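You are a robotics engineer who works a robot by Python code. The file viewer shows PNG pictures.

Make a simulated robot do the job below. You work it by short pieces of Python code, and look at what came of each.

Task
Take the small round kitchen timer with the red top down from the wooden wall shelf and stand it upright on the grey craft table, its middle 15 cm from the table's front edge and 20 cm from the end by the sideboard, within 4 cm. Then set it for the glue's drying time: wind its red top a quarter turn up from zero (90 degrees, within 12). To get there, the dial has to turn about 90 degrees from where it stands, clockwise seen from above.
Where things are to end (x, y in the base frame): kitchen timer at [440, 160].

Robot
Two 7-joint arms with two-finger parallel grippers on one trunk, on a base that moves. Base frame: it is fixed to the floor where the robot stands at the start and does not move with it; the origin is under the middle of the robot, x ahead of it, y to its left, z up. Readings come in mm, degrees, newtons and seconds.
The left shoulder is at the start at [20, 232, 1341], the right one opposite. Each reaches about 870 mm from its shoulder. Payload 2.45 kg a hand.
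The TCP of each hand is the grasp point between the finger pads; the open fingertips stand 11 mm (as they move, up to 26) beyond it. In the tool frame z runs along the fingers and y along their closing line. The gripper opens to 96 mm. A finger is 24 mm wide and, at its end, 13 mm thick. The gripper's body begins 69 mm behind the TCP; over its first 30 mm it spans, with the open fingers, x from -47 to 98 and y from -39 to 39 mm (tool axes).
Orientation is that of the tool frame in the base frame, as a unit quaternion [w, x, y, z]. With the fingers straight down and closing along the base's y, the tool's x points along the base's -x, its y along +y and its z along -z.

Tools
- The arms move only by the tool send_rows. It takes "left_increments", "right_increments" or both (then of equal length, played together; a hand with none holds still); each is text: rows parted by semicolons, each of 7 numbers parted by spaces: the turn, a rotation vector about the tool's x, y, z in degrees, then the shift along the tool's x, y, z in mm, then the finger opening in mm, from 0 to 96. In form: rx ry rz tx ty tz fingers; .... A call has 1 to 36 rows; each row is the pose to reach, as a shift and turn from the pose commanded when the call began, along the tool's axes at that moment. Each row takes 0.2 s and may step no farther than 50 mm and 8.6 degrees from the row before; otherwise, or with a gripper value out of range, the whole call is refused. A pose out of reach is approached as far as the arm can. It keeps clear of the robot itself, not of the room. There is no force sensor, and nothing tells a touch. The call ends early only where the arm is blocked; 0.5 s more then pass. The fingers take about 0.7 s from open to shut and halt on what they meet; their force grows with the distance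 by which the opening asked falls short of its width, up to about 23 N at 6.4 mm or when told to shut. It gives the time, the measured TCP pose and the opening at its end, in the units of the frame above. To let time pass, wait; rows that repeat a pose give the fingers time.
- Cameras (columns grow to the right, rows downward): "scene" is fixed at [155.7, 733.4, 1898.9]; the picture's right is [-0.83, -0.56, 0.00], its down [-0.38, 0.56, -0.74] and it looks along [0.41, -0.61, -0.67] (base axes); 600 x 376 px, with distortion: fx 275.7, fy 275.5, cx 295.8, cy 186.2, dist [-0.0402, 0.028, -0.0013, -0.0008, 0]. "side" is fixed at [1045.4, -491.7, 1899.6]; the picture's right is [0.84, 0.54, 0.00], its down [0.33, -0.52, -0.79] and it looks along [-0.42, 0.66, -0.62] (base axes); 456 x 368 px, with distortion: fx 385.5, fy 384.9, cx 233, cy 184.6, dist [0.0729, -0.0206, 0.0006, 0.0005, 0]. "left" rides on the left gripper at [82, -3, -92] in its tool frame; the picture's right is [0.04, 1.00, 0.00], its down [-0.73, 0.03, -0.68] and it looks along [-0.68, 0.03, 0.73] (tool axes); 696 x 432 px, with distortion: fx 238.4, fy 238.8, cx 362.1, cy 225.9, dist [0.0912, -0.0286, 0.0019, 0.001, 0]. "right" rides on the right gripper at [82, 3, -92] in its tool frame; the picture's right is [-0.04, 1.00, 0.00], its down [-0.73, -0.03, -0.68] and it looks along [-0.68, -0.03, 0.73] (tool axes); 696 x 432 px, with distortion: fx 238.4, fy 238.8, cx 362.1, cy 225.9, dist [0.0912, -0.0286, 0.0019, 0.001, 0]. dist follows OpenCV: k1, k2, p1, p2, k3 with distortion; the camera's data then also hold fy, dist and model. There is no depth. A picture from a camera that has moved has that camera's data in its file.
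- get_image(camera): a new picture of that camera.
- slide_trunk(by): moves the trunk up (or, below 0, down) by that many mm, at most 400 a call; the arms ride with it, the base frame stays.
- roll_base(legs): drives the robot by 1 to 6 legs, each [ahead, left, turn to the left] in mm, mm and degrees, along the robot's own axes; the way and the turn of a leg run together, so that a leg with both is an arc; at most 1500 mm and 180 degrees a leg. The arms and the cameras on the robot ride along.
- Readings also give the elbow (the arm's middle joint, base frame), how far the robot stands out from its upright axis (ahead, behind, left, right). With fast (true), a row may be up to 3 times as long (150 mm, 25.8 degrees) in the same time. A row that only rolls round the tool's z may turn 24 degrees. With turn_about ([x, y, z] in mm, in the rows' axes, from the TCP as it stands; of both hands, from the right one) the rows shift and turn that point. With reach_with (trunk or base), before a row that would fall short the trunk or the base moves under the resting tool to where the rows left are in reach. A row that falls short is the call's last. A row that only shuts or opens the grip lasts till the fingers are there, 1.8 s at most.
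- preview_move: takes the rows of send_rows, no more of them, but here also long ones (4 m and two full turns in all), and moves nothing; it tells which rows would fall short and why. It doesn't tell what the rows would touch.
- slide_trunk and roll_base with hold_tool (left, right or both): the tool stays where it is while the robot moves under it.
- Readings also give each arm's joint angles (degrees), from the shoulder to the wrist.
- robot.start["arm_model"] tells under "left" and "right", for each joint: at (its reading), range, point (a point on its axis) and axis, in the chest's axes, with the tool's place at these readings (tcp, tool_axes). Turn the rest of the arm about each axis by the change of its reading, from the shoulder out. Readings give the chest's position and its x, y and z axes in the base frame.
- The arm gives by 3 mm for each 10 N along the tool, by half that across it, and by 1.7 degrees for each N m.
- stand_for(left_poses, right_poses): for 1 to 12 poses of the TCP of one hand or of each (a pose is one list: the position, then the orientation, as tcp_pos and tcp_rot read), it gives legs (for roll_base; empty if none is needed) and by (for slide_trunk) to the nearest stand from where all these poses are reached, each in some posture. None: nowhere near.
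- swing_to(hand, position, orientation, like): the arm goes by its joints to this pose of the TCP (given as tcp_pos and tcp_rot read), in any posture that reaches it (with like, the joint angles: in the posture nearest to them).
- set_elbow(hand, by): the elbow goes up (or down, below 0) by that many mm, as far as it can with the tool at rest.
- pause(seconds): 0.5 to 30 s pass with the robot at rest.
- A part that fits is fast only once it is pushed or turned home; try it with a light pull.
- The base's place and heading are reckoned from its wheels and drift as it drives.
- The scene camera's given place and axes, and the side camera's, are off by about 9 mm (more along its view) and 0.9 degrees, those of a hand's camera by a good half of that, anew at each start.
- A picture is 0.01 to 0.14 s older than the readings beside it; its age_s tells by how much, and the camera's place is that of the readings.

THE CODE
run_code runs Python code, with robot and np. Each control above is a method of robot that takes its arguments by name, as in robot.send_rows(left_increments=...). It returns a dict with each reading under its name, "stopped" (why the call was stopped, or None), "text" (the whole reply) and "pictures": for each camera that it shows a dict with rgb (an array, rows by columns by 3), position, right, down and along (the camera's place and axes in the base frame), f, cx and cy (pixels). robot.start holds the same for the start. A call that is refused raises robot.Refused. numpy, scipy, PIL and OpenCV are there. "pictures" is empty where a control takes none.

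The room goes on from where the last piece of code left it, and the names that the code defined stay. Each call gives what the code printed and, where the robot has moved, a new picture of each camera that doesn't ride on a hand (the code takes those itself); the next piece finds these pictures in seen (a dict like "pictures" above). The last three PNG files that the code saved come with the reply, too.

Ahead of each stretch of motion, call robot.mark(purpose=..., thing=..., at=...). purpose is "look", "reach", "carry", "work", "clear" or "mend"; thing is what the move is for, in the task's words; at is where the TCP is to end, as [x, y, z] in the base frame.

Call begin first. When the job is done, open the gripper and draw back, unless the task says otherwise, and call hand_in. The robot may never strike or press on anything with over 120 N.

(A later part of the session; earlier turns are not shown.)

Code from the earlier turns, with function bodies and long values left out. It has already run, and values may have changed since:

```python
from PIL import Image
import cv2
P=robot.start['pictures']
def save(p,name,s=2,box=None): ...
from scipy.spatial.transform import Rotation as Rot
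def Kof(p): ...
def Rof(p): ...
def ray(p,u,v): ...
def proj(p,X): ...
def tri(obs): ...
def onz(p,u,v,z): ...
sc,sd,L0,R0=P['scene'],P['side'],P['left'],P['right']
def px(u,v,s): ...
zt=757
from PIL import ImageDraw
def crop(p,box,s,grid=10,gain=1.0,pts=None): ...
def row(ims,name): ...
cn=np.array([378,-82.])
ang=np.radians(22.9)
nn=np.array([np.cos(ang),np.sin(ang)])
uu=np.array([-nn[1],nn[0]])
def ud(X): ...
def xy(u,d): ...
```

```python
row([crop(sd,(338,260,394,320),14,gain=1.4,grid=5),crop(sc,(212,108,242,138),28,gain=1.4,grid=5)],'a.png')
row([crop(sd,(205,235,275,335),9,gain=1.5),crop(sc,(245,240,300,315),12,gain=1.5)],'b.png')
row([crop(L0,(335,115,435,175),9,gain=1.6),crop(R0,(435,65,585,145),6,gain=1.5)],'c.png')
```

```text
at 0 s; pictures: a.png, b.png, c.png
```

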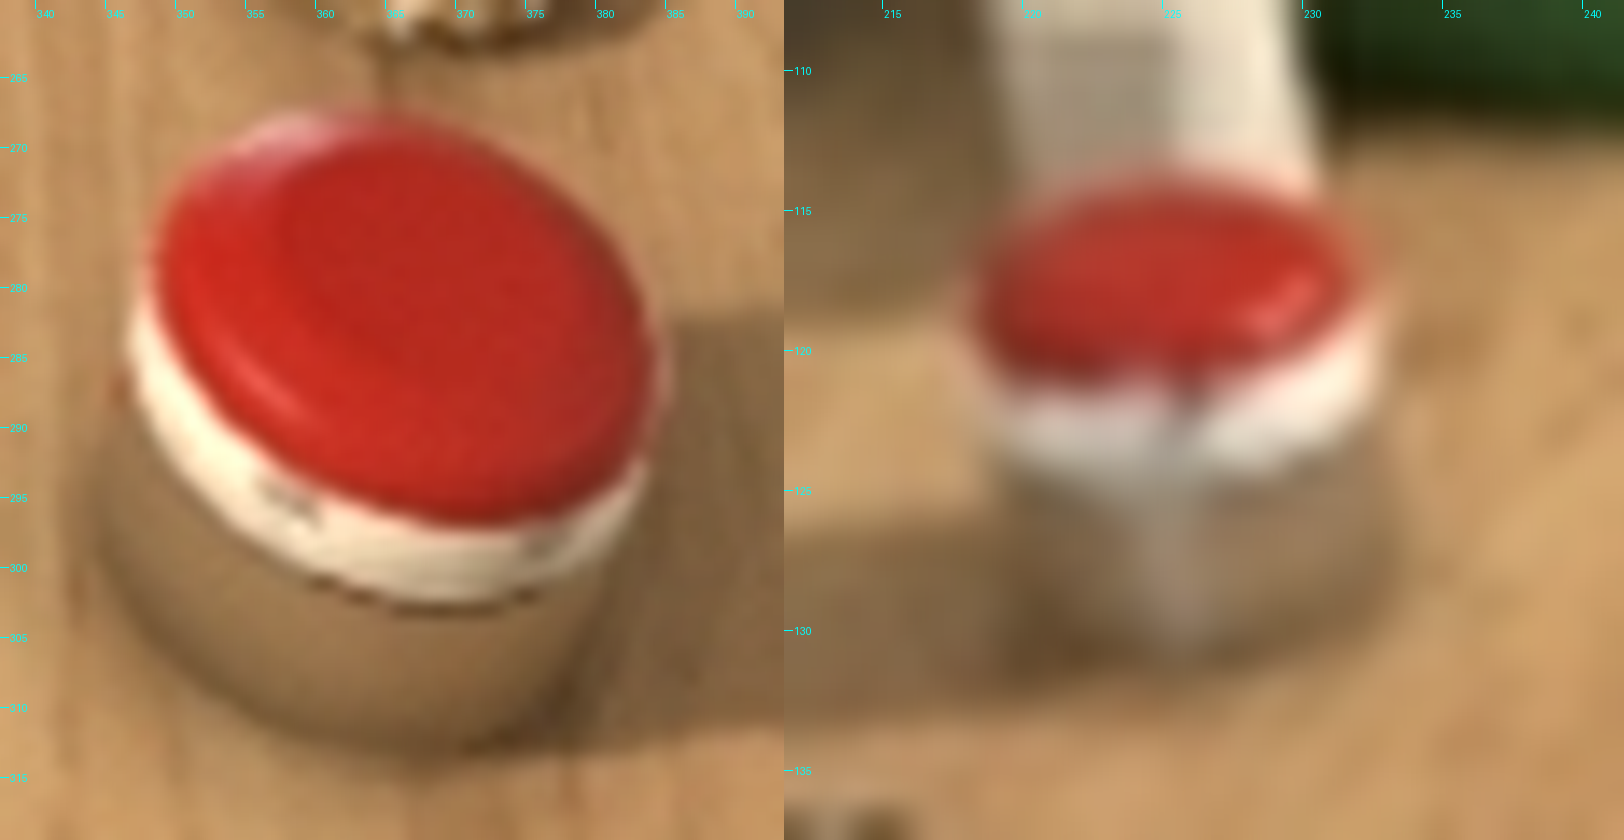

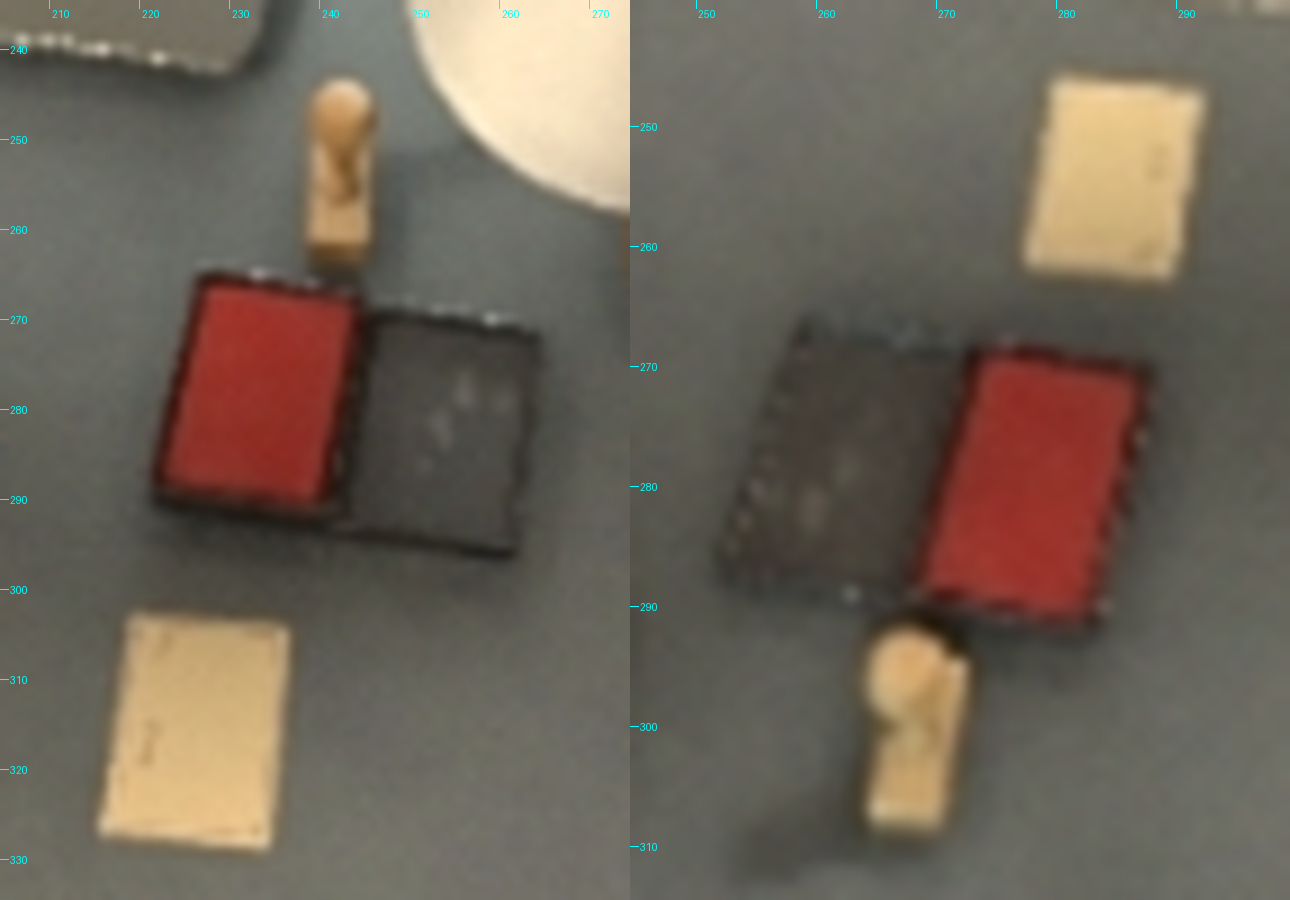

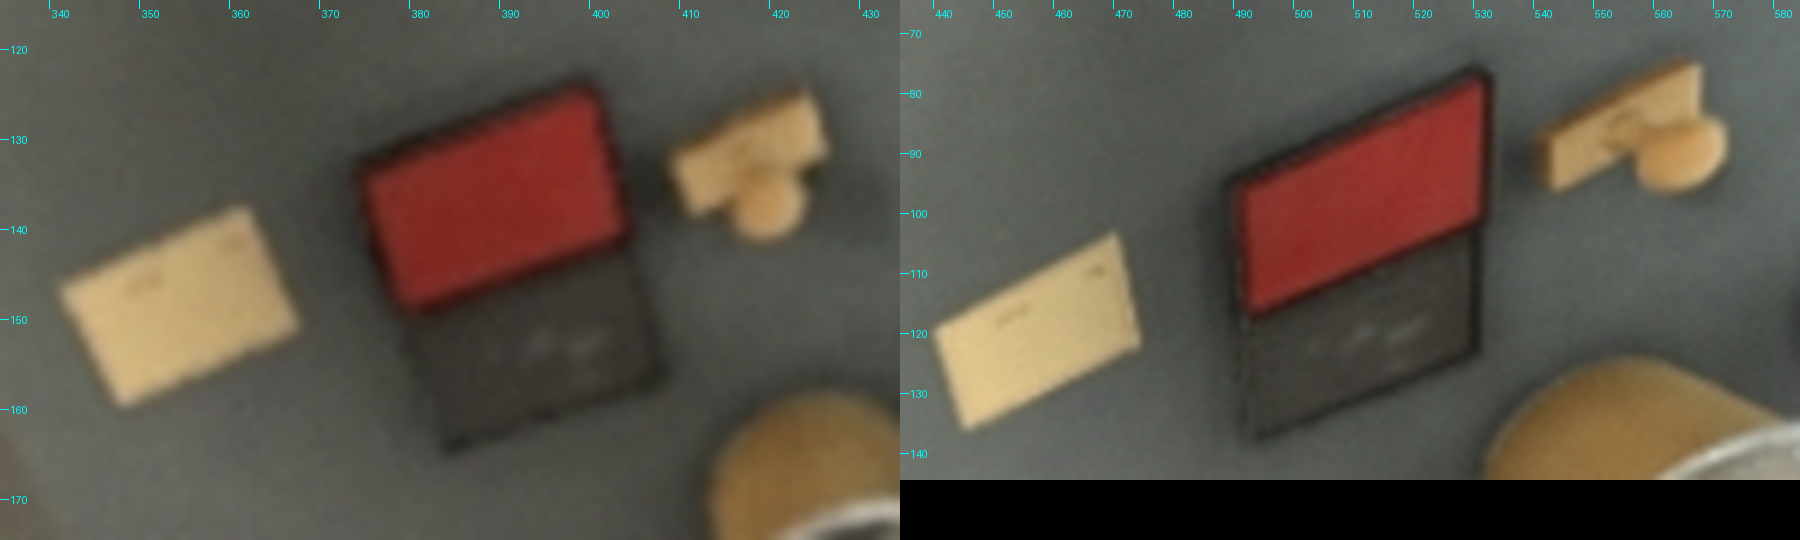

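```python
from scipy.optimize import least_squares
def cp(box,s,off=0): return lambda x,y:(box[0]+(x-off)/s-.5,box[1]+y/s-.5)
def qR(q): return Rot.from_quat([q[1],q[2],q[3],q[0]]).as_matrix()
def Rq(R): x=Rot.from_matrix(R).as_quat(); return [float(x[3]),float(x[0]),float(x[1]),float(x[2])]
def adj(p,c,Rt=None):
    q=dict(p);R=Rof(p)
    q['position']=np.array(p['position'],float)+R.T@c[:3]
    R2=Rot.from_rotvec(np.radians(c[3:6])).as_matrix()@R
    q['right'],q['down'],q['along']=R2; return q
a_sd=cp((205,235),9);a_sc=cp((245,240),12,630);a_L=cp((335,115),9);a_R=cp((435,65),6,900)
pts={}
def add(n,**k): pts.setdefault(n,[]).extend([(c,v) for c,v in k.items()])
for n,s1,s2,s3,s4 in [('n_ll',(98,835),(1206,89),(57,287),(933,329)),('n_hl',(128,612),(1173,280),(246,204),(1117,231)),('n_hh',(290,625),(1023,268),(302,327),(1142,346)),('n_lh',(271,851),(1053,75),(121,410),(964,432)),
   ('p_ll',(161,487),(1142,371),(364,176),(1241,188)),('p_hl',(203,281),(1092,615),(594,90),(1482,76)),('p_hh',(357,296),(920,595),(625,232),(1481,216)),('p_lh',(326,503),(977,351),(404,312),(1250,316)),('knob',(343,112),(906,668),(768,205),(1682,155))]:
    add(n,sd=a_sd(*s1),sc=a_sc(*s2),L0=a_L(*s3),R0=a_R(*s4))
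add('corner',sc=px(1052,745,3),sd=px(376,990,3),L0=px(585,139,2),R0=px(791,32,2))
add('gt',sc=px(610,457,3),sd=px(1090,673,3),L0=px(743,622,2))
add('tt',sc=px(637,422,3),sd=px(1100,758,3),L0=px(696,630,2))
add('shc',sc=px(567,678,3),sd=px(938,425,3))
add('lampbtn',sc=px(703,700,3),L0=px(727,415,2),R0=px(909,396,2))
add('sb',sc=px(858,670,3),L0=px(643,346,2),R0=px(822,310,2))
add('sb2',sc=px(949,343,3),L0=px(207,488,2),R0=px(323,513,2))
add('cab',sc=px(815,298,3),L0=px(397,627,2),R0=px(563,667,2))
add('estop',sc=cp((330,280),6)(341,205),sd=cp((10,270),5,840)(1262,343))
add('scalebtn',sc=px(973,1003,3),sd=px(559,693,3),L0=px(868,83,2))
add('scaledisp',sc=px(968,1052,3),sd=px(569,666,3),L0=px(907,66,2))
t_sd=cp((338,260),14);t_sc=cp((212,108),28,784);t_R=cp((415,325),14);t_L=cp((293,303),17,700)
rings=[('sd',2,[t_sd(*p) for p in[(152,290),(175,355),(230,425),(310,485),(400,520),(480,528),(560,515),(620,478),(650,430)]]),
('sd',1,[t_sd(*p) for p in[(133,370),(165,450),(230,525),(320,585),(430,610),(520,597),(590,560),(635,500)]]),
('sd',0,[t_sd(*p) for p in[(88,510),(120,590),(200,680),(300,745),(420,768),(520,745),(575,690)]]),
('R0',0,[t_R(*p) for p in[(140,215),(200,165),(290,145),(380,152),(430,185)]]),
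('R0',1,[t_R(*p) for p in[(168,405),(230,365),(320,347),(420,347),(490,370)]]),
('R0',2,[t_R(*p) for p in[(185,515),(240,475),(330,452),(430,448),(500,468),(538,510)]]),
('sc',2,[t_sc(*p) for p in[(975,350),(1030,390),(1120,395),(1220,385),(1310,340),(1360,290)]]),
('sc',1,[t_sc(*p) for p in[(990,440),(1080,480),(1180,480),(1280,460),(1370,400)]]),
('sc',0,[t_sc(*p) for p in[(1050,620),(1150,660),(1250,660),(1350,620),(1405,560)]]),
('L0',0,[t_L(*p) for p in[(930,220),(990,178),(1060,168),(1130,180),(1180,215)]]),
('L0',1,[t_L(*p) for p in[(885,385),(950,340),(1040,330),(1130,345),(1195,390)]]),
('L0',2,[t_L(*p) for p in[(875,470),(930,428),(1020,418),(1110,430),(1180,480)]])]
cams={'sc':(sc,'sc'),'sd':(sd,'sd'),'L0':(L0,'L'),'R0':(R0,'R')}
th=np.linspace(0,2*np.pi,181)
def circ(c,r,z): return np.c_[c[0]+r*np.cos(th),c[1]+r*np.sin(th),np.full(len(th),z)]
def d2poly(q,poly):
    a=poly[:-1];b=poly[1:];e=b-a;out=[]
    for p in q:
        t=np.clip(((p-a)*e).sum(1)/np.maximum((e*e).sum(1),1e-12),0,1);dv=p-(a+t[:,None]*e);dd=np.hypot(*dv.T);i=dd.argmin()
        out.append(dd[i]*np.sign(e[i,0]*dv[i,1]-e[i,1]*dv[i,0]))
    return np.array(out)
mounts=['sc','sd','L','R'];sig={'sc':[5,5,8,.55,.55,.55],'sd':[5,5,8,.55,.55,.55],'L':[3,3,4,.33,.33,.33],'R':[3,3,4,.33,.33,.33]}
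names=list(pts)
X0=np.array([tri([(cams[c][0],*v) for c,v in pts[n]])[0] for n in names])
def res(x):
    C={m:x[6*i:6*i+6] for i,m in enumerate(mounts)};T=x[24:32];X=x[32:].reshape(-1,3)
    A={k:adj(p,C[m]) for k,(p,m) in cams.items()}
    r=[C[m]/np.array(sig[m]) for m in mounts]
    for n,Xi in zip(names,X):
        w=.35 if n[:2] in('n_','p_','kn') else .7
        for c,v in pts[n]: r.append((proj(A[c],Xi)[0]-v)/w)
    for c,k,q in rings:
        r.append(d2poly(np.array(q),proj(A[c],circ(T,T[5+k],T[2]+[0,T[3],T[4]][k])))/.6)
    r.append((X[:4,2]-X[names.index('corner'),2]-1)/1.)
    return np.concatenate(r)
x0=np.r_[np.zeros(24),1007,12,1270,35,48,31,31,31,X0.ravel()]
S=least_squares(res,x0,loss='soft_l1')
cov=np.linalg.inv(S.jac.T@S.jac);sdv=np.sqrt(np.diag(cov))
np.set_printoptions(suppress=True,precision=2,linewidth=160)
print(S.cost,len(S.fun));print(S.x[:24].reshape(4,6));print(S.x[24:32],sdv[24:32])
for n,X,s in zip(names,S.x[32:].reshape(-1,3),sdv[32:].reshape(-1,3)): print(n,X,s,ud(X))
CAL={m:S.x[6*i:6*i+6].copy() for i,m in enumerate(mounts)}
T=S.x[24:32].copy()
A=adj(sd,CAL['sd'])
row([crop(sd,(338,260,394,320),14,gain=1.4,grid=5,pts=[(proj(A,circ(T,T[5+k],T[2]+[0,T[3],T[4]][k])),(0,255,0)) for k in range(3)]+[(proj(A,circ(T,21,T[2]+T[4]+9)),(0,0,255))])],'a.png')
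```

```text
27.42157883708768 235
[[ -3.55  -1.9  -14.18  -0.26  -0.29  -0.49]
 [  0.56  -1.2    6.46   0.15  -0.23  -0.22]
 [ -2.89   0.57  -1.05  -0.13  -0.19   0.29]
 [  0.45  -1.98   1.9   -0.46   0.23   0.21]]
[1009.95    8.19 1282.28   31.9    47.93   31.16   30.72   30.36] [6.07 3.8  4.58 1.27 1.26 0.97 0.69 0.61]
n_ll [621.69  71.74 760.11] [5.36 4.66 8.63] (47, 284)
n_hl [580.38 153.82 760.09] [5.25 4.92 8.64] (138, 278)
n_hh [635.16 181.79 760.04] [5.54 5.09 8.65] (143, 340)
n_lh [677.78  99.87 760.03] [5.66 4.79 8.64] (51, 347)
p_ll [562.32 202.57 770.38] [5.22 5.1  8.74] (190, 281)
p_hl [522.32 293.56 772.81] [5.18 5.56 8.65] (290, 279)
p_hh [580.8  319.09 772.58] [5.41 5.76 8.77] (291, 343)
p_lh [621.54 227.42 771.03] [5.48 5.23 8.65] (190, 345)
knob [546.84 363.23 822.9 ] [5.18 5.8  8.12] (344, 329)
corner [376.91 -83.39 758.96] [4.74 4.56 8.62] (-1, -2)
gt [ 952.17  201.92 1285.6 ] [6.09 4.62 4.63] (38, 639)
tt [ 983.87  123.19 1285.23] [6.18 4.45 4.72] (-47, 638)
shc [ 712.15  480.86 1276.29] [5.54 5.82 4.92] (388, 527)
lampbtn [913.89 176.78 778.45] [ 8.3   5.57 10.35] (30, 594)
sb [720.66 -12.39 795.38] [ 6.79  4.92 10.48] (-69, 343)
sb2 [ 1189.49 -1130.53   803.24] [28.67 37.2  26.38] (-1282, 340)
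cab [1116.92 -451.41 1211.8 ] [11.95  7.99  7.16] (-628, 537)
estop [ 94.4  -54.12 403.78] [ 7.07  6.24 14.01] (136, -250)
scalebtn [284.73 352.77 777.47] [5.08 6.05 9.43] (437, 83)
scaledisp [263.66 404.72 774.25] [5.23 6.42 9.55] (493, 84)
at 0 s; pictures: a.png
```

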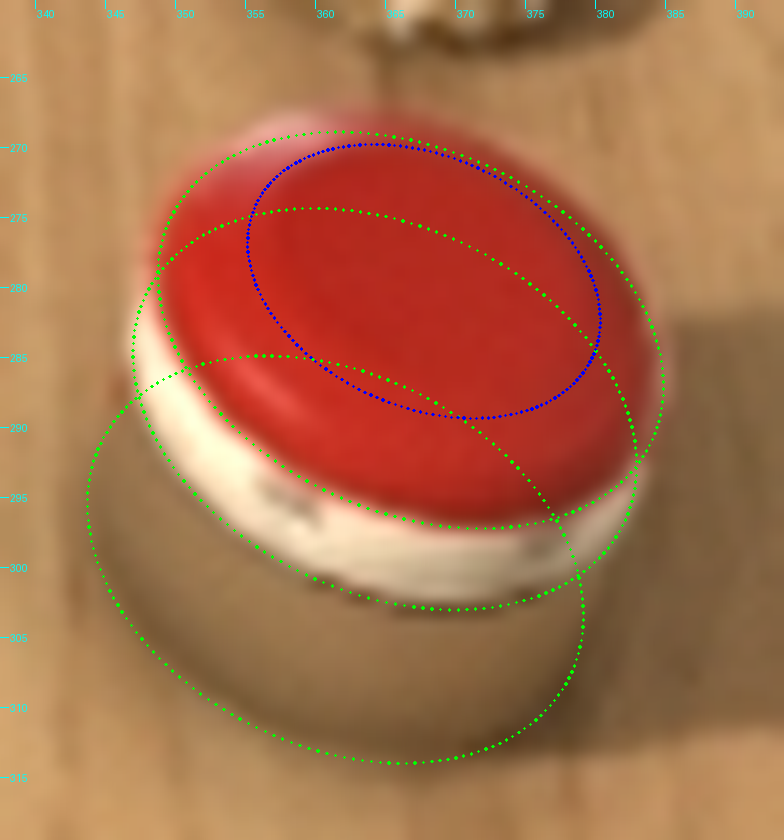

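```python
AM=robot.start['arm_model']
def fk(h,q):
    m=AM[h];R=np.eye(3);t=np.zeros(3);pts_=[]
    for i in range(7):
        a=np.array(m['axis'][i]);a=a/np.linalg.norm(a);p=np.array(m['point'][i])
        pts_.append(R@p+t)
        Ri=Rot.from_rotvec(a*np.radians(q[i]-m['at'][i])).as_matrix()
        t=R@(p-Ri@p)+t;R=R@Ri
    return R@np.array(m['tcp'])+t,R@np.array(m['tool_axes']).T,np.array(pts_)
def Rz(a): return Rot.from_euler('z',a,degrees=True).as_matrix()
RD=np.diag([-1.,1,-1])
def down(yaw): return Rz(yaw)@RD
def ik(h,p,R,q0,w=0.02):
    rg=np.array(AM[h]['range']);q0=np.clip(q0,rg[:,0]+.01,rg[:,1]-.01)
    def f(q):
        a,B,_=fk(h,q);return np.r_[a-p,200*Rot.from_matrix(B@R.T).as_rotvec(),w*(q-q0)]
    s=least_squares(f,q0,bounds=(rg[:,0],rg[:,1]));return s.x,np.linalg.norm(s.fun[:6])
def chain(stand,way,q,zc=1340,n=8,h='left',verbose=True):
    c=np.array([stand[0],stand[1],zc]);Rb=Rz(stand[2]);c=c+Rb@[4.4,0,0]
    a,B,_=fk(h,q);pw=c+Rb@a;yw=stand[2]+np.degrees(np.arctan2(-B[1,0],-B[0,0]))
    for p,y in way:
        p=np.array(p,float);em=0
        for s in np.linspace(0,1,n+1)[1:]:
            q,e=ik(h,Rb.T@(pw+(p-pw)*s-c),Rb.T@down(yw+(y-yw)*s),q);em=max(em,e)
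        pw,yw=p,y
        el=c+Rb@fk(h,q)[2][3]
        if verbose: print(p.round(),y,q.round(),round(em,1),'elbow',ud(el),round(el[2]))
    return q
q0=np.array(robot.start['left_joint angles'])
for (u,d,hd) in [(-370,-20,23),(-330,-50,12),(-300,-70,0)]:
    st=[*xy(u,d),hd];print('stand',np.round(st))
    chain(st,[([*xy(-159,570),1410],68),([1010,8,1365],68),([1010,8,1313],68),([1010,8,1345],68),([*xy(-130,400),1345],80),([*xy(60,200),1100],130),([440,160,850],175),([440,160,815],175),([440,160,815],85)],q0)
print(robot.stand_for(left_poses=[[1010,8,1365]+Rq(down(68)),[1010,8,1313]+Rq(down(68)),[440,160,815]+Rq(down(170)),[440,160,815]+Rq(down(80))]))
```

```text
stand [ 504. -431.   23.]
[ 965.   -7. 1410.] 68 [ 130.   14. -132.   45.  -43.   99. -115.] 0.0 elbow (-74, 272) 1543
[1010.    8. 1365.] 68 [ 118.    6. -132.   23.  -44.  102. -124.] 0.0 elbow (-125, 314) 1483
[1010.    8. 1313.] 68 [ 119.   11. -133.   39.  -45.   92. -118.] 0.0 elbow (-91, 309) 1487
[1010.    8. 1345.] 68 [ 119.    9. -133.   31.  -44.   98. -121.] 0.0 elbow (-107, 310) 1488
[ 797.  -46. 1345.] 80 [ 153.   38. -140.  105.  -46.   80.  -82.] 0.0 elbow (60, 146) 1583
[ 539.   51. 1100.] 130 [ 141.  121. -134.  140. -103.  110.  -46.] 0.0 elbow (169, -81) 1206
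[440. 160. 850.] 175 [ 143.  144. -147.  101. -133.   84.  -46.] 0.0 elbow (78, -138) 1111
[440. 160. 815.] 175 [ 147.  147. -147.   95. -135.   82.  -52.] 10.4 elbow (63, -129) 1093
[440. 160. 815.] 85 [ 147.  147. -147.   95. -135.   82. -142.] 10.4 elbow (63, -129) 1093
stand [ 460. -405.   12.]
[ 965.   -7. 1410.] 68 [ 133.   23. -135.   51.  -45.   98. -109.] 0.0 elbow (-42, 282) 1549
[1010.    8. 1365.] 68 [ 123.   17. -135.   35.  -45.   98. -116.] 0.0 elbow (-82, 317) 1504
[1010.    8. 1313.] 68 [ 122.   21. -136.   46.  -46.   90. -112.] 0.0 elbow (-58, 318) 1498
[1010.    8. 1345.] 68 [ 123.   19. -136.   40.  -46.   95. -114.] 0.0 elbow (-71, 317) 1503
[ 797.  -46. 1345.] 80 [ 158.   44. -144.  107.  -48.   83.  -74.] 0.0 elbow (94, 175) 1572
[ 539.   51. 1100.] 130 [ 137.  130. -125.  144. -103.  115.  -41.] 8.4 elbow (191, -57) 1181
[440. 160. 850.] 175 [ 128.  147. -142.  108. -130.   77.  -36.] 0.0 elbow (132, -146) 1149
[440. 160. 815.] 175 [ 131.  147. -147.  102. -132.   72.  -37.] 0.1 elbow (128, -137) 1138
[440. 160. 815.] 85 [ 131.  147. -147.  102. -132.   72. -127.] 0.1 elbow (128, -137) 1138
stand [ 430. -386.    0.]
[ 965.   -7. 1410.] 68 [ 140.   35. -140.   60.  -49.   98. -102.] 0.0 elbow (-8, 297) 1553
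[1010.    8. 1365.] 68 [ 131.   31. -140.   49.  -49.   96. -108.] 0.0 elbow (-40, 328) 1521
[1010.    8. 1313.] 68 [ 129.   35. -141.   57.  -50.   88. -104.] 0.0 elbow (-22, 332) 1509
[1010.    8. 1345.] 68 [ 130.   33. -140.   53.  -50.   93. -106.] 0.0 elbow (-32, 329) 1517
[ 797.  -46. 1345.] 80 [ 165.   56. -147.  112.  -54.   90.  -63.] 0.0 elbow (130, 218) 1533
[ 539.   51. 1100.] 130 [ 126.  141. -112.  144.  -99.  115.  -42.] 26.7 elbow (201, -44) 1184
[440. 160. 850.] 175 [ 109.  147. -142.  111. -124.   60.  -24.] 16.6 elbow (192, -116) 1229
[440. 160. 815.] 175 [ 114.  147. -147.  106. -126.   58.  -25.] 0.2 elbow (187, -108) 1206
[440. 160. 815.] 85 [ 114.  147. -147.  106. -126.   58. -115.] 0.2 elbow (187, -108) 1206
{'stopped': None, 'text': 'legs: [[450.0, -300.0, 0.0], [0.0, 0.0, -15.0]]\nby: 0.0', 'legs': [[450.0, -300.0, 0.0], [0.0, 0.0, -15.0]], 'by': 0.0, 'pictures': {}}
at 0 s; pictures: scene, side
```

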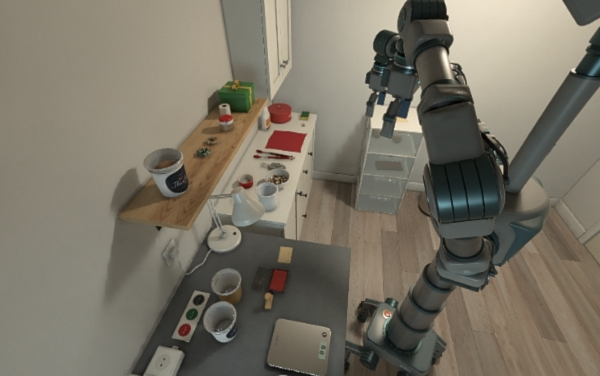

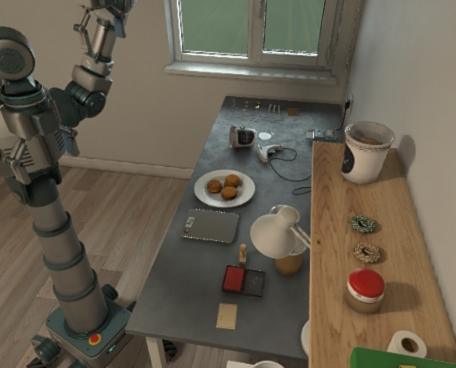

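```python
def rows_for(p0,R0_,poses):
    out=[]
    for p,R,g in poses:
        rv=np.degrees(Rot.from_matrix(R0_.T@R).as_rotvec());t=R0_.T@(np.array(p,float)-p0)
        out.append(' '.join('%.2f'%v for v in [*rv,*t,g]))
    return '; '.join(out)
st0=robot.start
pL=np.array(st0['left_tcp_pos']);RL=qR(st0['left_tcp_rot'])
def emul(st,way):
    Rb=Rz(st[2]);poses=[]
    for p,y,dz in way:
        poses.append((Rb.T@(np.array(p,float)-[st[0],st[1],0])+[0,0,dz],down(y-st[2]),90))
    r=robot.preview_move(left_increments=rows_for(pL,RL,poses));print(r['text']);return r
for (u,d,hd) in [(-370,-20,23),(-330,-50,12)]:
  for dz in (0,250):
    st=[*xy(u,d),hd];print('stand',np.round(st),dz)
    r=emul(st,[([*xy(-159,570),1410],68,0),([1010,8,1365],68,0),([1010,8,1313],68,0),([1010,8,1345],68,0),([*xy(-130,430),1345],80,0),([*xy(60,280),1200],120,dz/2),([440,160,900],175,dz),([440,160,790],175,dz),([440,160,815],175,dz),([440,160,815],85,dz)])
print(r.keys())
```

```text
stand [ 504. -431.   23.] 0
every row is in reach
stand [ 504. -431.   23.] 250
left hand would fall short: row 7, 8, 9, 10 (row 7: joint 1, 6 at its end (1 is at the shoulder); short by 252.0 mm and 54.0 degrees; another posture of the arm reaches the last pose; with reach_with the robot looks for a place from which the rows are in reach)
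stand [ 460. -405.   12.] 0
left hand would fall short: row 8 (row 8: joint 2, 3 at its end (1 is at the shoulder); short by 26.0 mm and 0.0 degrees; another posture of the arm reaches the last pose; with reach_with the robot looks for a place from which the rows are in reach)
stand [ 460. -405.   12.] 250
left hand would fall short: row 6, 7, 8, 9, 10 (row 6: joint 1, 6 at its end (1 is at the shoulder); short by 49.0 mm and 8.0 degrees; another posture of the arm reaches the last pose; with reach_with the robot looks for a place from which the rows are in reach)
dict_keys(['stopped', 'text', 'left hand would fall short', 'pictures'])
at 0 s; pictures: scene, side
```

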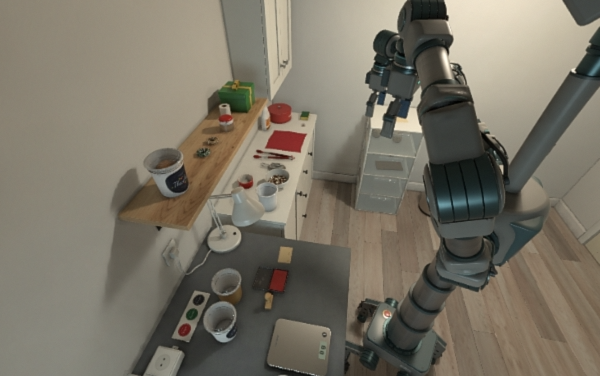

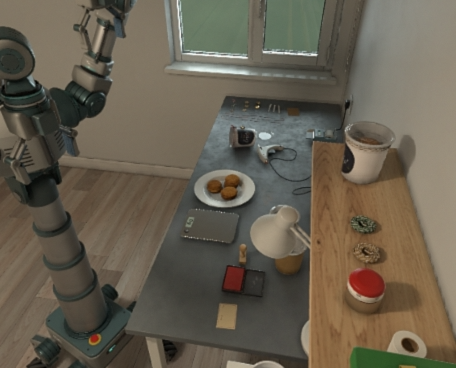

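```python
def emul(st,way):
    Rb=Rz(st[2]);poses=[]
    for p,y in way:
        poses.append((Rb.T@(np.array(p,float)-[st[0],st[1],0]),down(y-st[2]),90))
    r=robot.preview_move(left_increments=rows_for(pL,RL,poses));return r['text'][:130]
pick=[([*xy(-159,570),1410],68),([1010,8,1365],68),([1010,8,1313],68),([1010,8,1345],68)]
W1=pick+[([*xy(-130,430),1345],80),([*xy(60,280),1200],120),([440,160,900],175),([440,160,760],175),([440,160,815],175),([440,160,815],75)]
W2=pick+[([*xy(-140,430),1340],75),([*xy(-80,340),1150],100),([*xy(60,240),960],140),([440,160,860],175),([440,160,760],175),([440,160,815],175),([440,160,815],75)]
for (u,d,hd) in [(-370,-20,23),(-370,-40,23),(-350,-35,20),(-390,-20,23),(-380,-10,28),(-400,-35,20)]:
    st=[*xy(u,d),hd];print((u,d,hd),np.round(st));print('  1',emul(st,W1));print('  2',emul(st,W2))
print('cup',tri([(sc,*px(800,568,3)),(L0,*px(617,440,2)),(R0,*px(795,429,2))]))
print('leg',[ud(tri([(sd,u,v),(L0,*px(665,97,2))])[0]) for u,v in[(155,345)]], ud(onz(R0,*px(795,25,2),0)),ud(onz(L0,*px(665,93,2),0)))
print('knobs',[(tri(o)[0],ud(tri(o)[0])) for o in[[(L0,*px(506,359,2)),(R0,*px(639,352,2))],[(L0,*px(494,302,2)),(R0,*px(593,296,2)),(sc,*px(912,648,3))]]])
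```

```text
(-370, -20, 23) [ 504. -431.   23.]
  1 every row is in reach
  2 every row is in reach
(-370, -40, 23) [ 485. -438.   23.]
  1 left hand would fall short: row 2, 3, 4 (row 2: the arm is stretched; short by 30.0 mm and 0.0 degrees; another posture of the arm
  2 left hand would fall short: row 2, 3, 4 (row 2: the arm is stretched; short by 30.0 mm and 0.0 degrees; another posture of the arm
(-350, -35, 20) [ 482. -418.   20.]
  1 every row is in reach
  2 every row is in reach
(-390, -20, 23) [ 511. -449.   23.]
  1 every row is in reach
  2 every row is in reach
(-380, -10, 28) [ 517. -436.   28.]
  1 left hand would fall short: row 2 (row 2: the arm is stretched; short by 10.0 mm and 0.0 degrees; another posture of the arm reach
  2 left hand would fall short: row 2 (row 2: the arm is stretched; short by 10.0 mm and 0.0 degrees; another posture of the arm reach
(-400, -35, 20) [ 501. -464.   20.]
  1 left hand would fall short: row 8, 9 (row 8: joint 2, 3 at its end (1 is at the shoulder); short by 31.0 mm and 0.0 degrees; anoth
  2 every row is in reach
cup (array([879.5, -58.7, 919. ]), [6.4, 3.0, 5.0])
leg [(110, 20)] (66, 65) (50, 50)
knobs [(array([ 858.2, -361.6,  674.2]), (-444, 334)), (array([ 972.2, -593.1,  148. ]), (-702, 348))]
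at 0 s; pictures: scene, side
```

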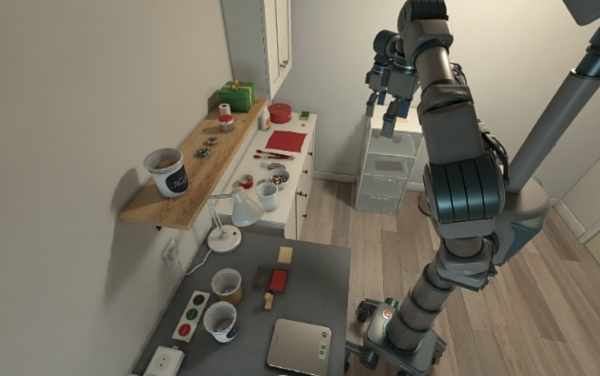

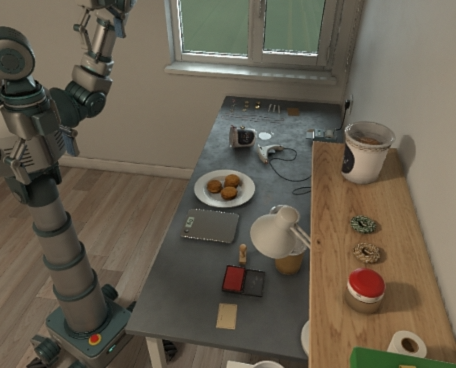

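```python
robot.mark(purpose="reach",thing="kitchen timer",at=[1010,8,1313])
r=robot.roll_base(legs=[[30,-460,20],[386,-135,0]])
print(r['text'])
L1=robot.get_image(camera='left');print(L1.keys())
L1=L1['pictures']['left'];R1=robot.get_image(camera='right')['pictures']['right']
save(L1,'a.png',2);save(R1,'b.png',2)
```

```text
time: 5.5
left_tcp_pos: [726.6, -208.0, 1595.3]
left_tcp_rot: [-0.001, -0.176, 0.984, 0.0]
left_grip_width: 95.9
left_joint angles: [165.1, 27.7, -111.6, 82.8, -26.7, 115.2, -123.0]
left_elbow: [490.7, -54.1, 1642.7]
right_tcp_pos: [967.0, -443.5, 1469.2]
right_tcp_rot: [-0.001, -0.177, 0.984, 0.0]
right_grip_width: 96.0
right_joint angles: [130.7, 33.1, -90.5, 85.5, -56.0, 112.9, -120.7]
right_elbow: [888.3, -719.3, 1540.5]
trunk travel left (down, up): [-508.0, 59.0]
robot x, y, heading: [512.5, -434.7, 20.3]
stands out: [475.0, 307.0, 446.0, 463.0]
chest position: [518.4, -437.3, 1339.6]
chest axes: [[0.9378, 0.3473, -0.005], [-0.3473, 0.9378, 0.0002], [0.0047, 0.0015, 1.0]]
dict_keys(['stopped', 'text', 'taken', 'pictures'])
at 6 s; pictures: scene, side, a.png, b.png
```

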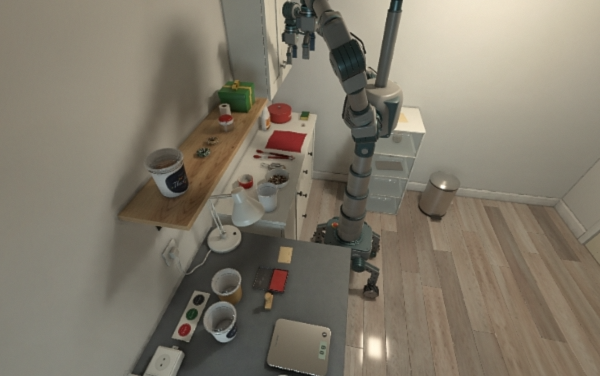

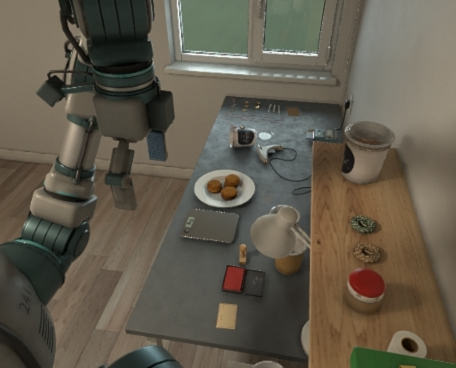

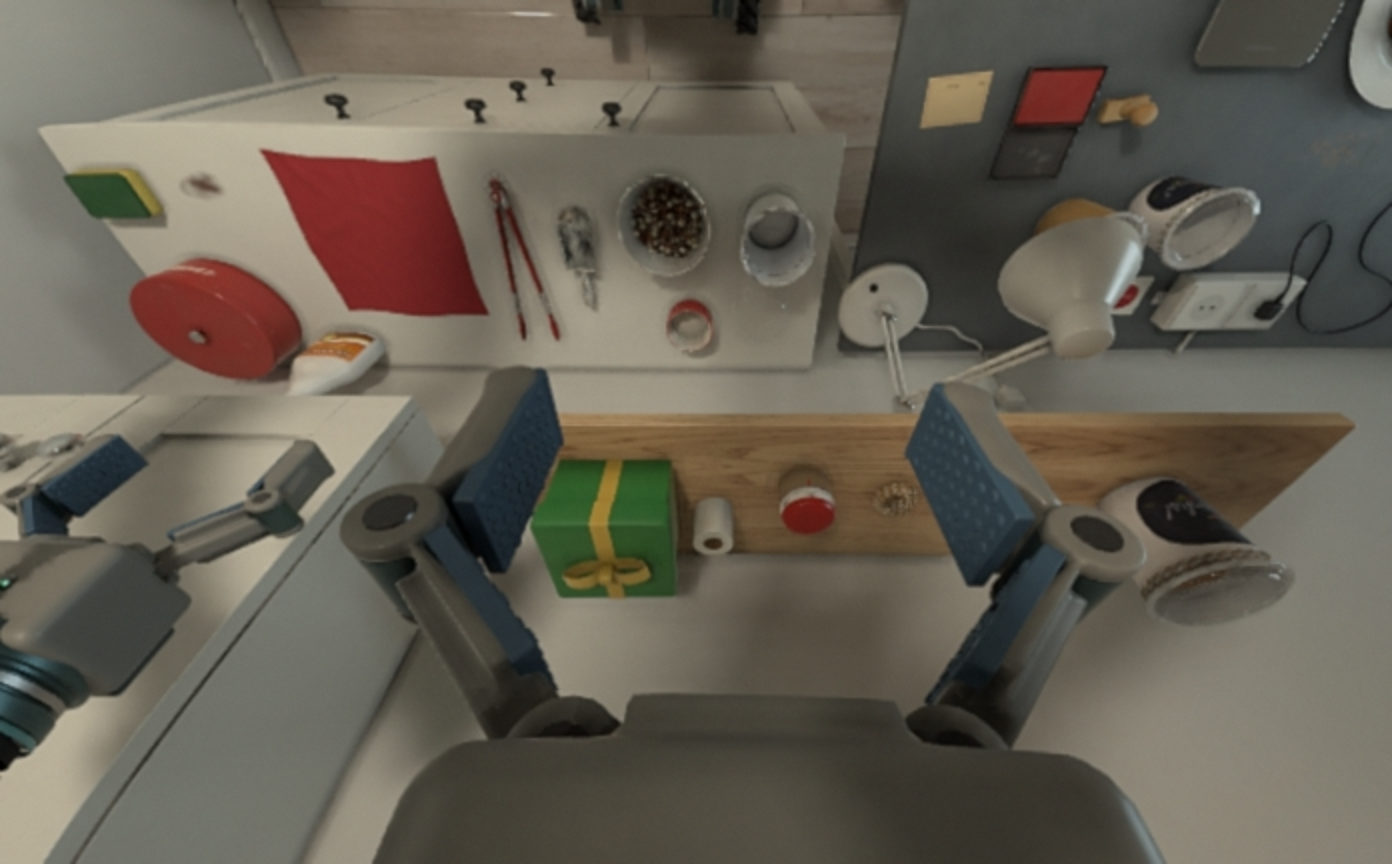

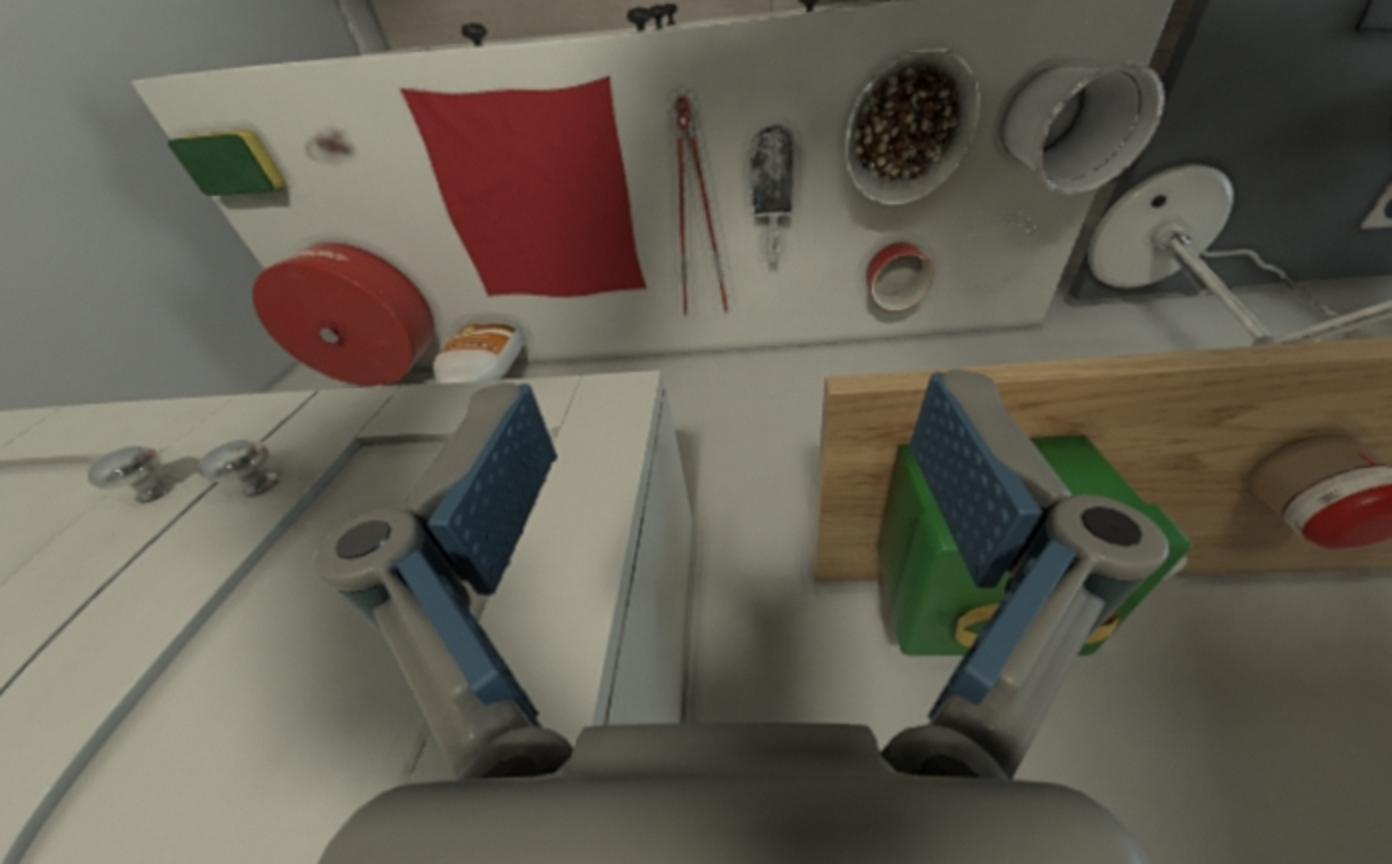

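```python
S1=r
row([crop(L1,(382,226,426,272),18,gain=1.5,grid=5),crop(R1,(618,208,696,282),11,gain=1.7,grid=5)],'a.png')
row([crop(L1,(450,22,590,100),11,gain=1.5)],'b.png')
def AL(p): return adj(p,CAL['L'])
def AR(p): return adj(p,CAL['R'])
XP=dict(zip(names,S.x[32:].reshape(-1,3)))
for n in names: print(n,proj(AL(L1),XP[n])[0],proj(AR(R1),XP[n])[0])
print({k:v for k,v in L1.items() if k!='rgb'})
```

```text
n_ll [462.7   39.39] [644.79 -54.67]
n_hl [494.86  35.84] [680.65 -52.94]
n_hh [488.34  61.45] [673.76 -23.45]
n_lh [457.82  65.14] [633.42 -19.06]
p_ll [514.09  36.75] [698.04 -44.86]
p_hl [549.88  35.26] [709.01 -22.41]
p_hh [538.57  62.08] [722.82 -11.07]
p_lh [504.59  63.71] [694.1  -18.96]
knob [569.65  58.85] [723.07  11.32]
corner [ 477.85 -123.62] [330.24 281.17]
gt [480.02 249.62] [769.24 238.4 ]
tt [444.91 248.77] [719.11 240.71]
shc [671.16 211.93] [-840.99  347.89]
lampbtn [434.81 144.36] [575.04 101.79]
sb [421.97  66.59] [589.76 -17.47]
sb2 [19.93 62.72] [65.88 40.39]
cab [204.84 197.2 ] [330.64 185.04]
estop [ 497.39 -182.8 ] [ -69.17 1063.15]
scalebtn [647.6  -59.52] [-874.71 1200.06]
scaledisp [665.34 -54.98] [-1350.47  1507.62]
{'position': array([ 651.7, -238.1, 1688.7]), 'right': array([-0.39,  0.92,  0.  ]), 'down': array([0.68, 0.28, 0.68]), 'along': array([ 0.62,  0.26, -0.74]), 'f': 238.4, 'cx': 362.1, 'cy': 225.9, 'fy': 238.8, 'dist': array([ 0.09, -0.03,  0.  ,  0.  ,  0.  ]), 'model': 'radial', 'age_s': 0.022}
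at 6 s; pictures: a.png, b.png
```

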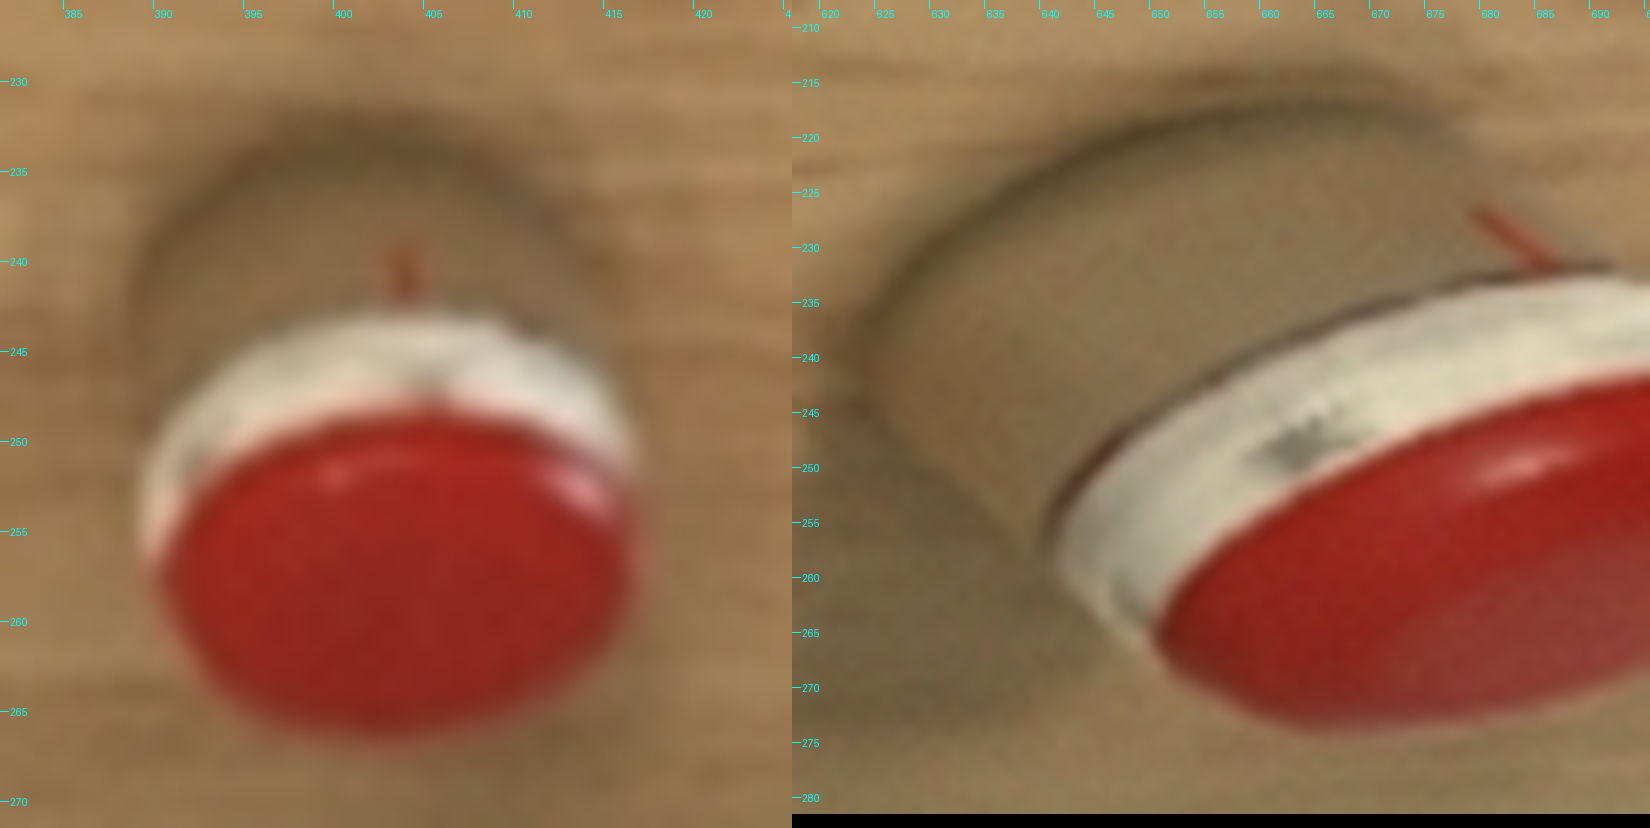

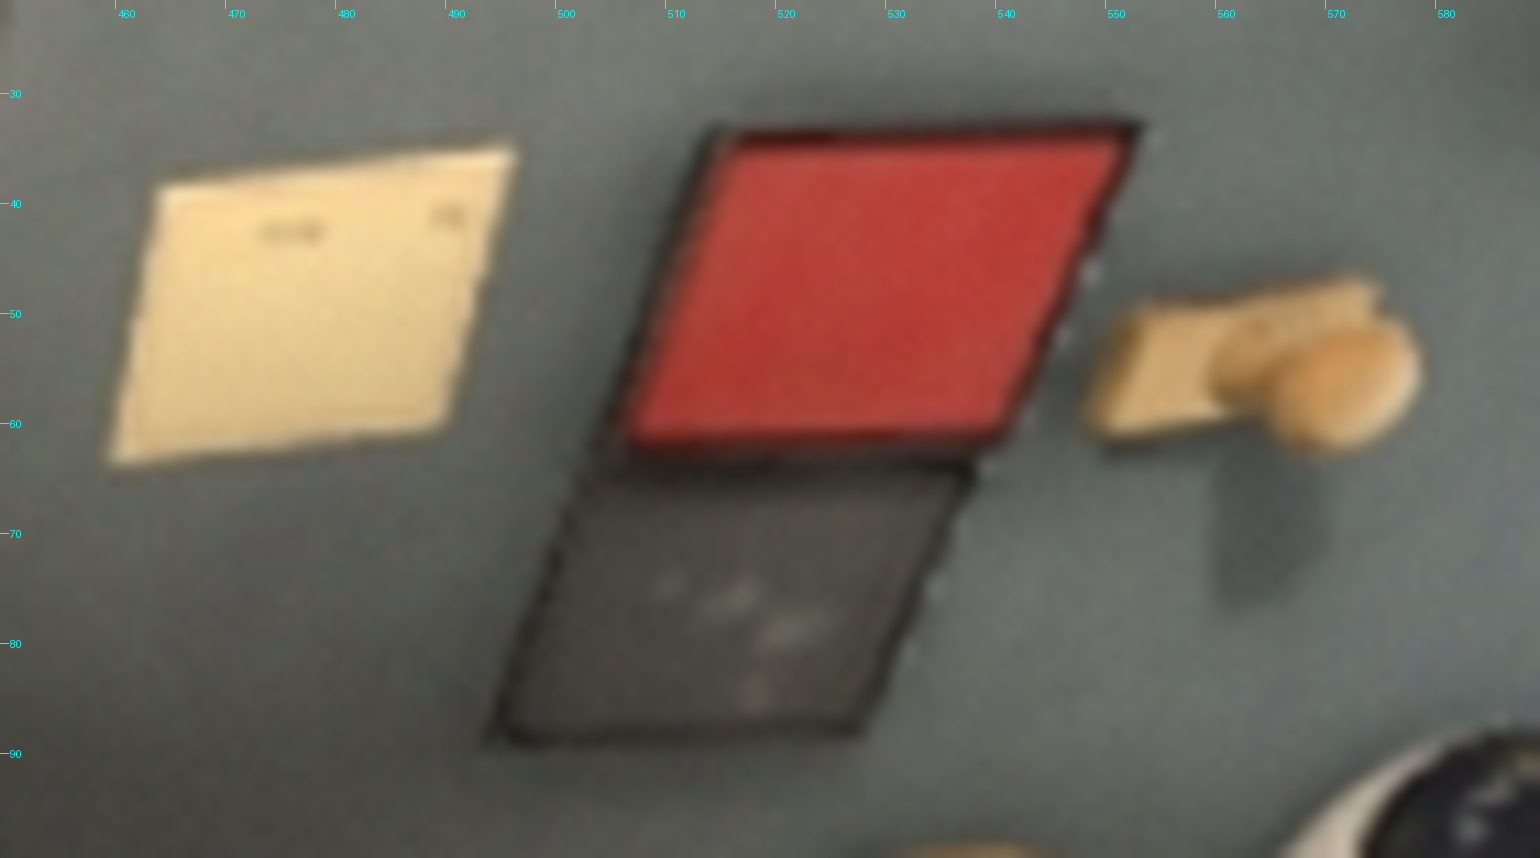

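```python
b_L=cp((450,22),11)
for n,s in [('n_ll',(159,186)),('n_hl',(518,146)),('n_hh',(445,428)),('n_lh',(107,467)),('p_ll',(733,150)),('p_hl',(1122,140)),('p_hh',(1003,425)),('p_lh',(624,437)),('knob',(1345,383))]: add(n,L1=b_L(*s))
add('tt',L1=px(893,498,2));add('lampbtn',L1=px(874,288,2),R1=px(1158,201,2));add('sb',L1=px(845,135,2));add('sb2',L1=px(39,128,2),R1=px(132,81,2));add('cab',L1=px(411,396,2),R1=px(660,371,2))
add('potknob',L1=px(198,336,2),R1=px(330,335,2),L0=px(323,572,2),sc=px(841,319,3))
add('cloth1',L1=px(260,149,2),R1=px(401,88,2),sc=px(921,402,3))
add('cloth2',L1=px(436,157,2),R1=px(610,77,2),sc=px(901,457,3),L0=px(405,440,2))
add('cloth3',L1=px(488,315,2),R1=px(646,289,2),sc=px(796,443,3),R0=px(602,519,2))
c_L=cp((382,226),18);c_R=cp((618,208),11,792)
rings+=[('L1',2,[c_L(*p) for p in[(165,560),(205,490),(280,440),(350,418),(430,411),(510,424),(570,455)]]),
('L1',1,[c_L(*p) for p in[(145,480),(180,410),(240,355),(320,320),(410,308),(500,322),(570,360),(620,420)]]),
('L1',0,[c_L(*p) for p in[(135,290),(170,215),(240,160),(350,130),(450,150),(540,200)]]),
('R1',2,[c_R(*p) for p in[(1155,630),(1195,565),(1280,502),(1400,445),(1520,402),(1640,372)]]),
('R1',1,[c_R(*p) for p in[(1052,530),(1095,465),(1190,398),(1320,335),(1460,293),(1590,272)]]),
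('R1',0,[c_R(*p) for p in[(862,345),(920,260),(1020,185),(1150,128),(1300,103),(1400,110)]])]
cams.update(L1=(L1,'L'),R1=(R1,'R'))
OLD={'sc','sd','L0','R0'}
piv=np.array([512,-435,0.])
def G(X,g): return (Rz(g[2])@(np.array(X,float)-piv).T).T+piv+[g[0],g[1],0]
def movecam(p,g):
    q=dict(p);q['position']=G(p['position'],g)
    for k in('right','down','along'): q[k]=Rz(g[2])@np.array(p[k])
    return q
def bundle(extra=None,e0=(),verbose=True):
    global CAL,T,XP,g,A,E,TT
    names=[n for n in pts if len(pts[n])>1];hc=[k for k in cams if k not in('sc','sd')]
    X0=np.array([XP[n] if n in XP else tri([(cams[c][0],*v) for c,v in pts[n]])[0] for n in names])
    n0=35+6*len(hc);n1=n0+3*len(names)
    def un(x):
        C={m:x[6*i:6*i+6] for i,m in enumerate(mounts)};T=x[24:32];g=x[32:35];N={k:x[35+6*i:41+6*i] for i,k in enumerate(hc)};X=x[n0:n1].reshape(-1,3)
        A={}
        for k,(p,m) in cams.items():
            q=adj(p,C[m]+N.get(k,0));A[k]=movecam(q,g) if k in OLD else q
        return C,T,g,N,X,A,x[n1:]
    def res(x):
        C,T,g,N,X,A,E=un(x)
        r=[C[m]/np.array(sig[m]) for m in mounts]+[g/[10,10,.7]]+[v/[.5,.5,.5,.1,.1,.1] for v in N.values()]
        for c in cams:
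            ii=[(i,v) for i,n in enumerate(names) for cc,v in pts[n] if cc==c]
            if ii:
                w=np.array([.4 if names[i][:2] in('n_','p_') else .8 for i,_ in ii])[:,None]
                r.append(((proj(A[c],X[[i for i,_ in ii]])-np.array([v for _,v in ii]))/w).ravel())
        for c,k,q in rings:
            r.append(d2poly(np.array(q),proj(A[c],circ(T,T[5+k],T[2]+[0,T[3],T[4]][k])))/.6)
        r.append((X[:4,2]-X[names.index('corner'),2]-1)/1.)
        if extra: r+=extra(C,T,g,dict(zip(names,X)),A,E)
        return np.concatenate(r)
    x0=np.r_[np.concatenate([CAL[m] for m in mounts]),T,g,np.zeros(6*len(hc)),X0.ravel(),e0]
    S=least_squares(res,x0,loss='soft_l1',max_nfev=25)
    sdv=np.sqrt(np.diag(np.linalg.pinv(S.jac.T@S.jac)))
    CAL,T,g,N,X,A,E=un(S.x);XP=dict(zip(names,X))
    print('cost',S.cost,len(S.fun));print(S.x[:24].reshape(4,6));print('L sd',sdv[12:18]);print('T',T,sdv[24:32]);print('g',g,sdv[32:35])
    print('table z',X[:4,2],sdv[n0+2]);print('E',E,sdv[n1:])
g=np.zeros(3)
bundle()
print('goal in my frame',G([440,160,0],g))
```

```text
cost 38.8950423852983 365
[[ -2.03  -2.41 -12.05  -0.38  -0.17  -0.59]
 [  1.31  -2.04   7.6    0.21  -0.26  -0.17]
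 [ -2.7   -0.36  -0.62   0.09  -0.11   0.18]
 [  0.36  -0.92   1.78  -0.29   0.27   0.14]]
L sd [2.91 2.27 3.05 0.18 0.2  0.2 ]
T [1007.42   12.51 1284.69   32.63   47.84   30.16   30.82   30.14] [3.13 3.77 3.59 0.87 0.88 0.71 0.55 0.53]
g [-1.94  4.12  0.16] [3.97 3.37 0.14]
table z [763.08 763.08 763.12 763.14] 6.945492988351756
E [] []
goal in my frame [436.42 163.92   0.  ]
at 6 s; pictures: none, as the robot has not moved
```

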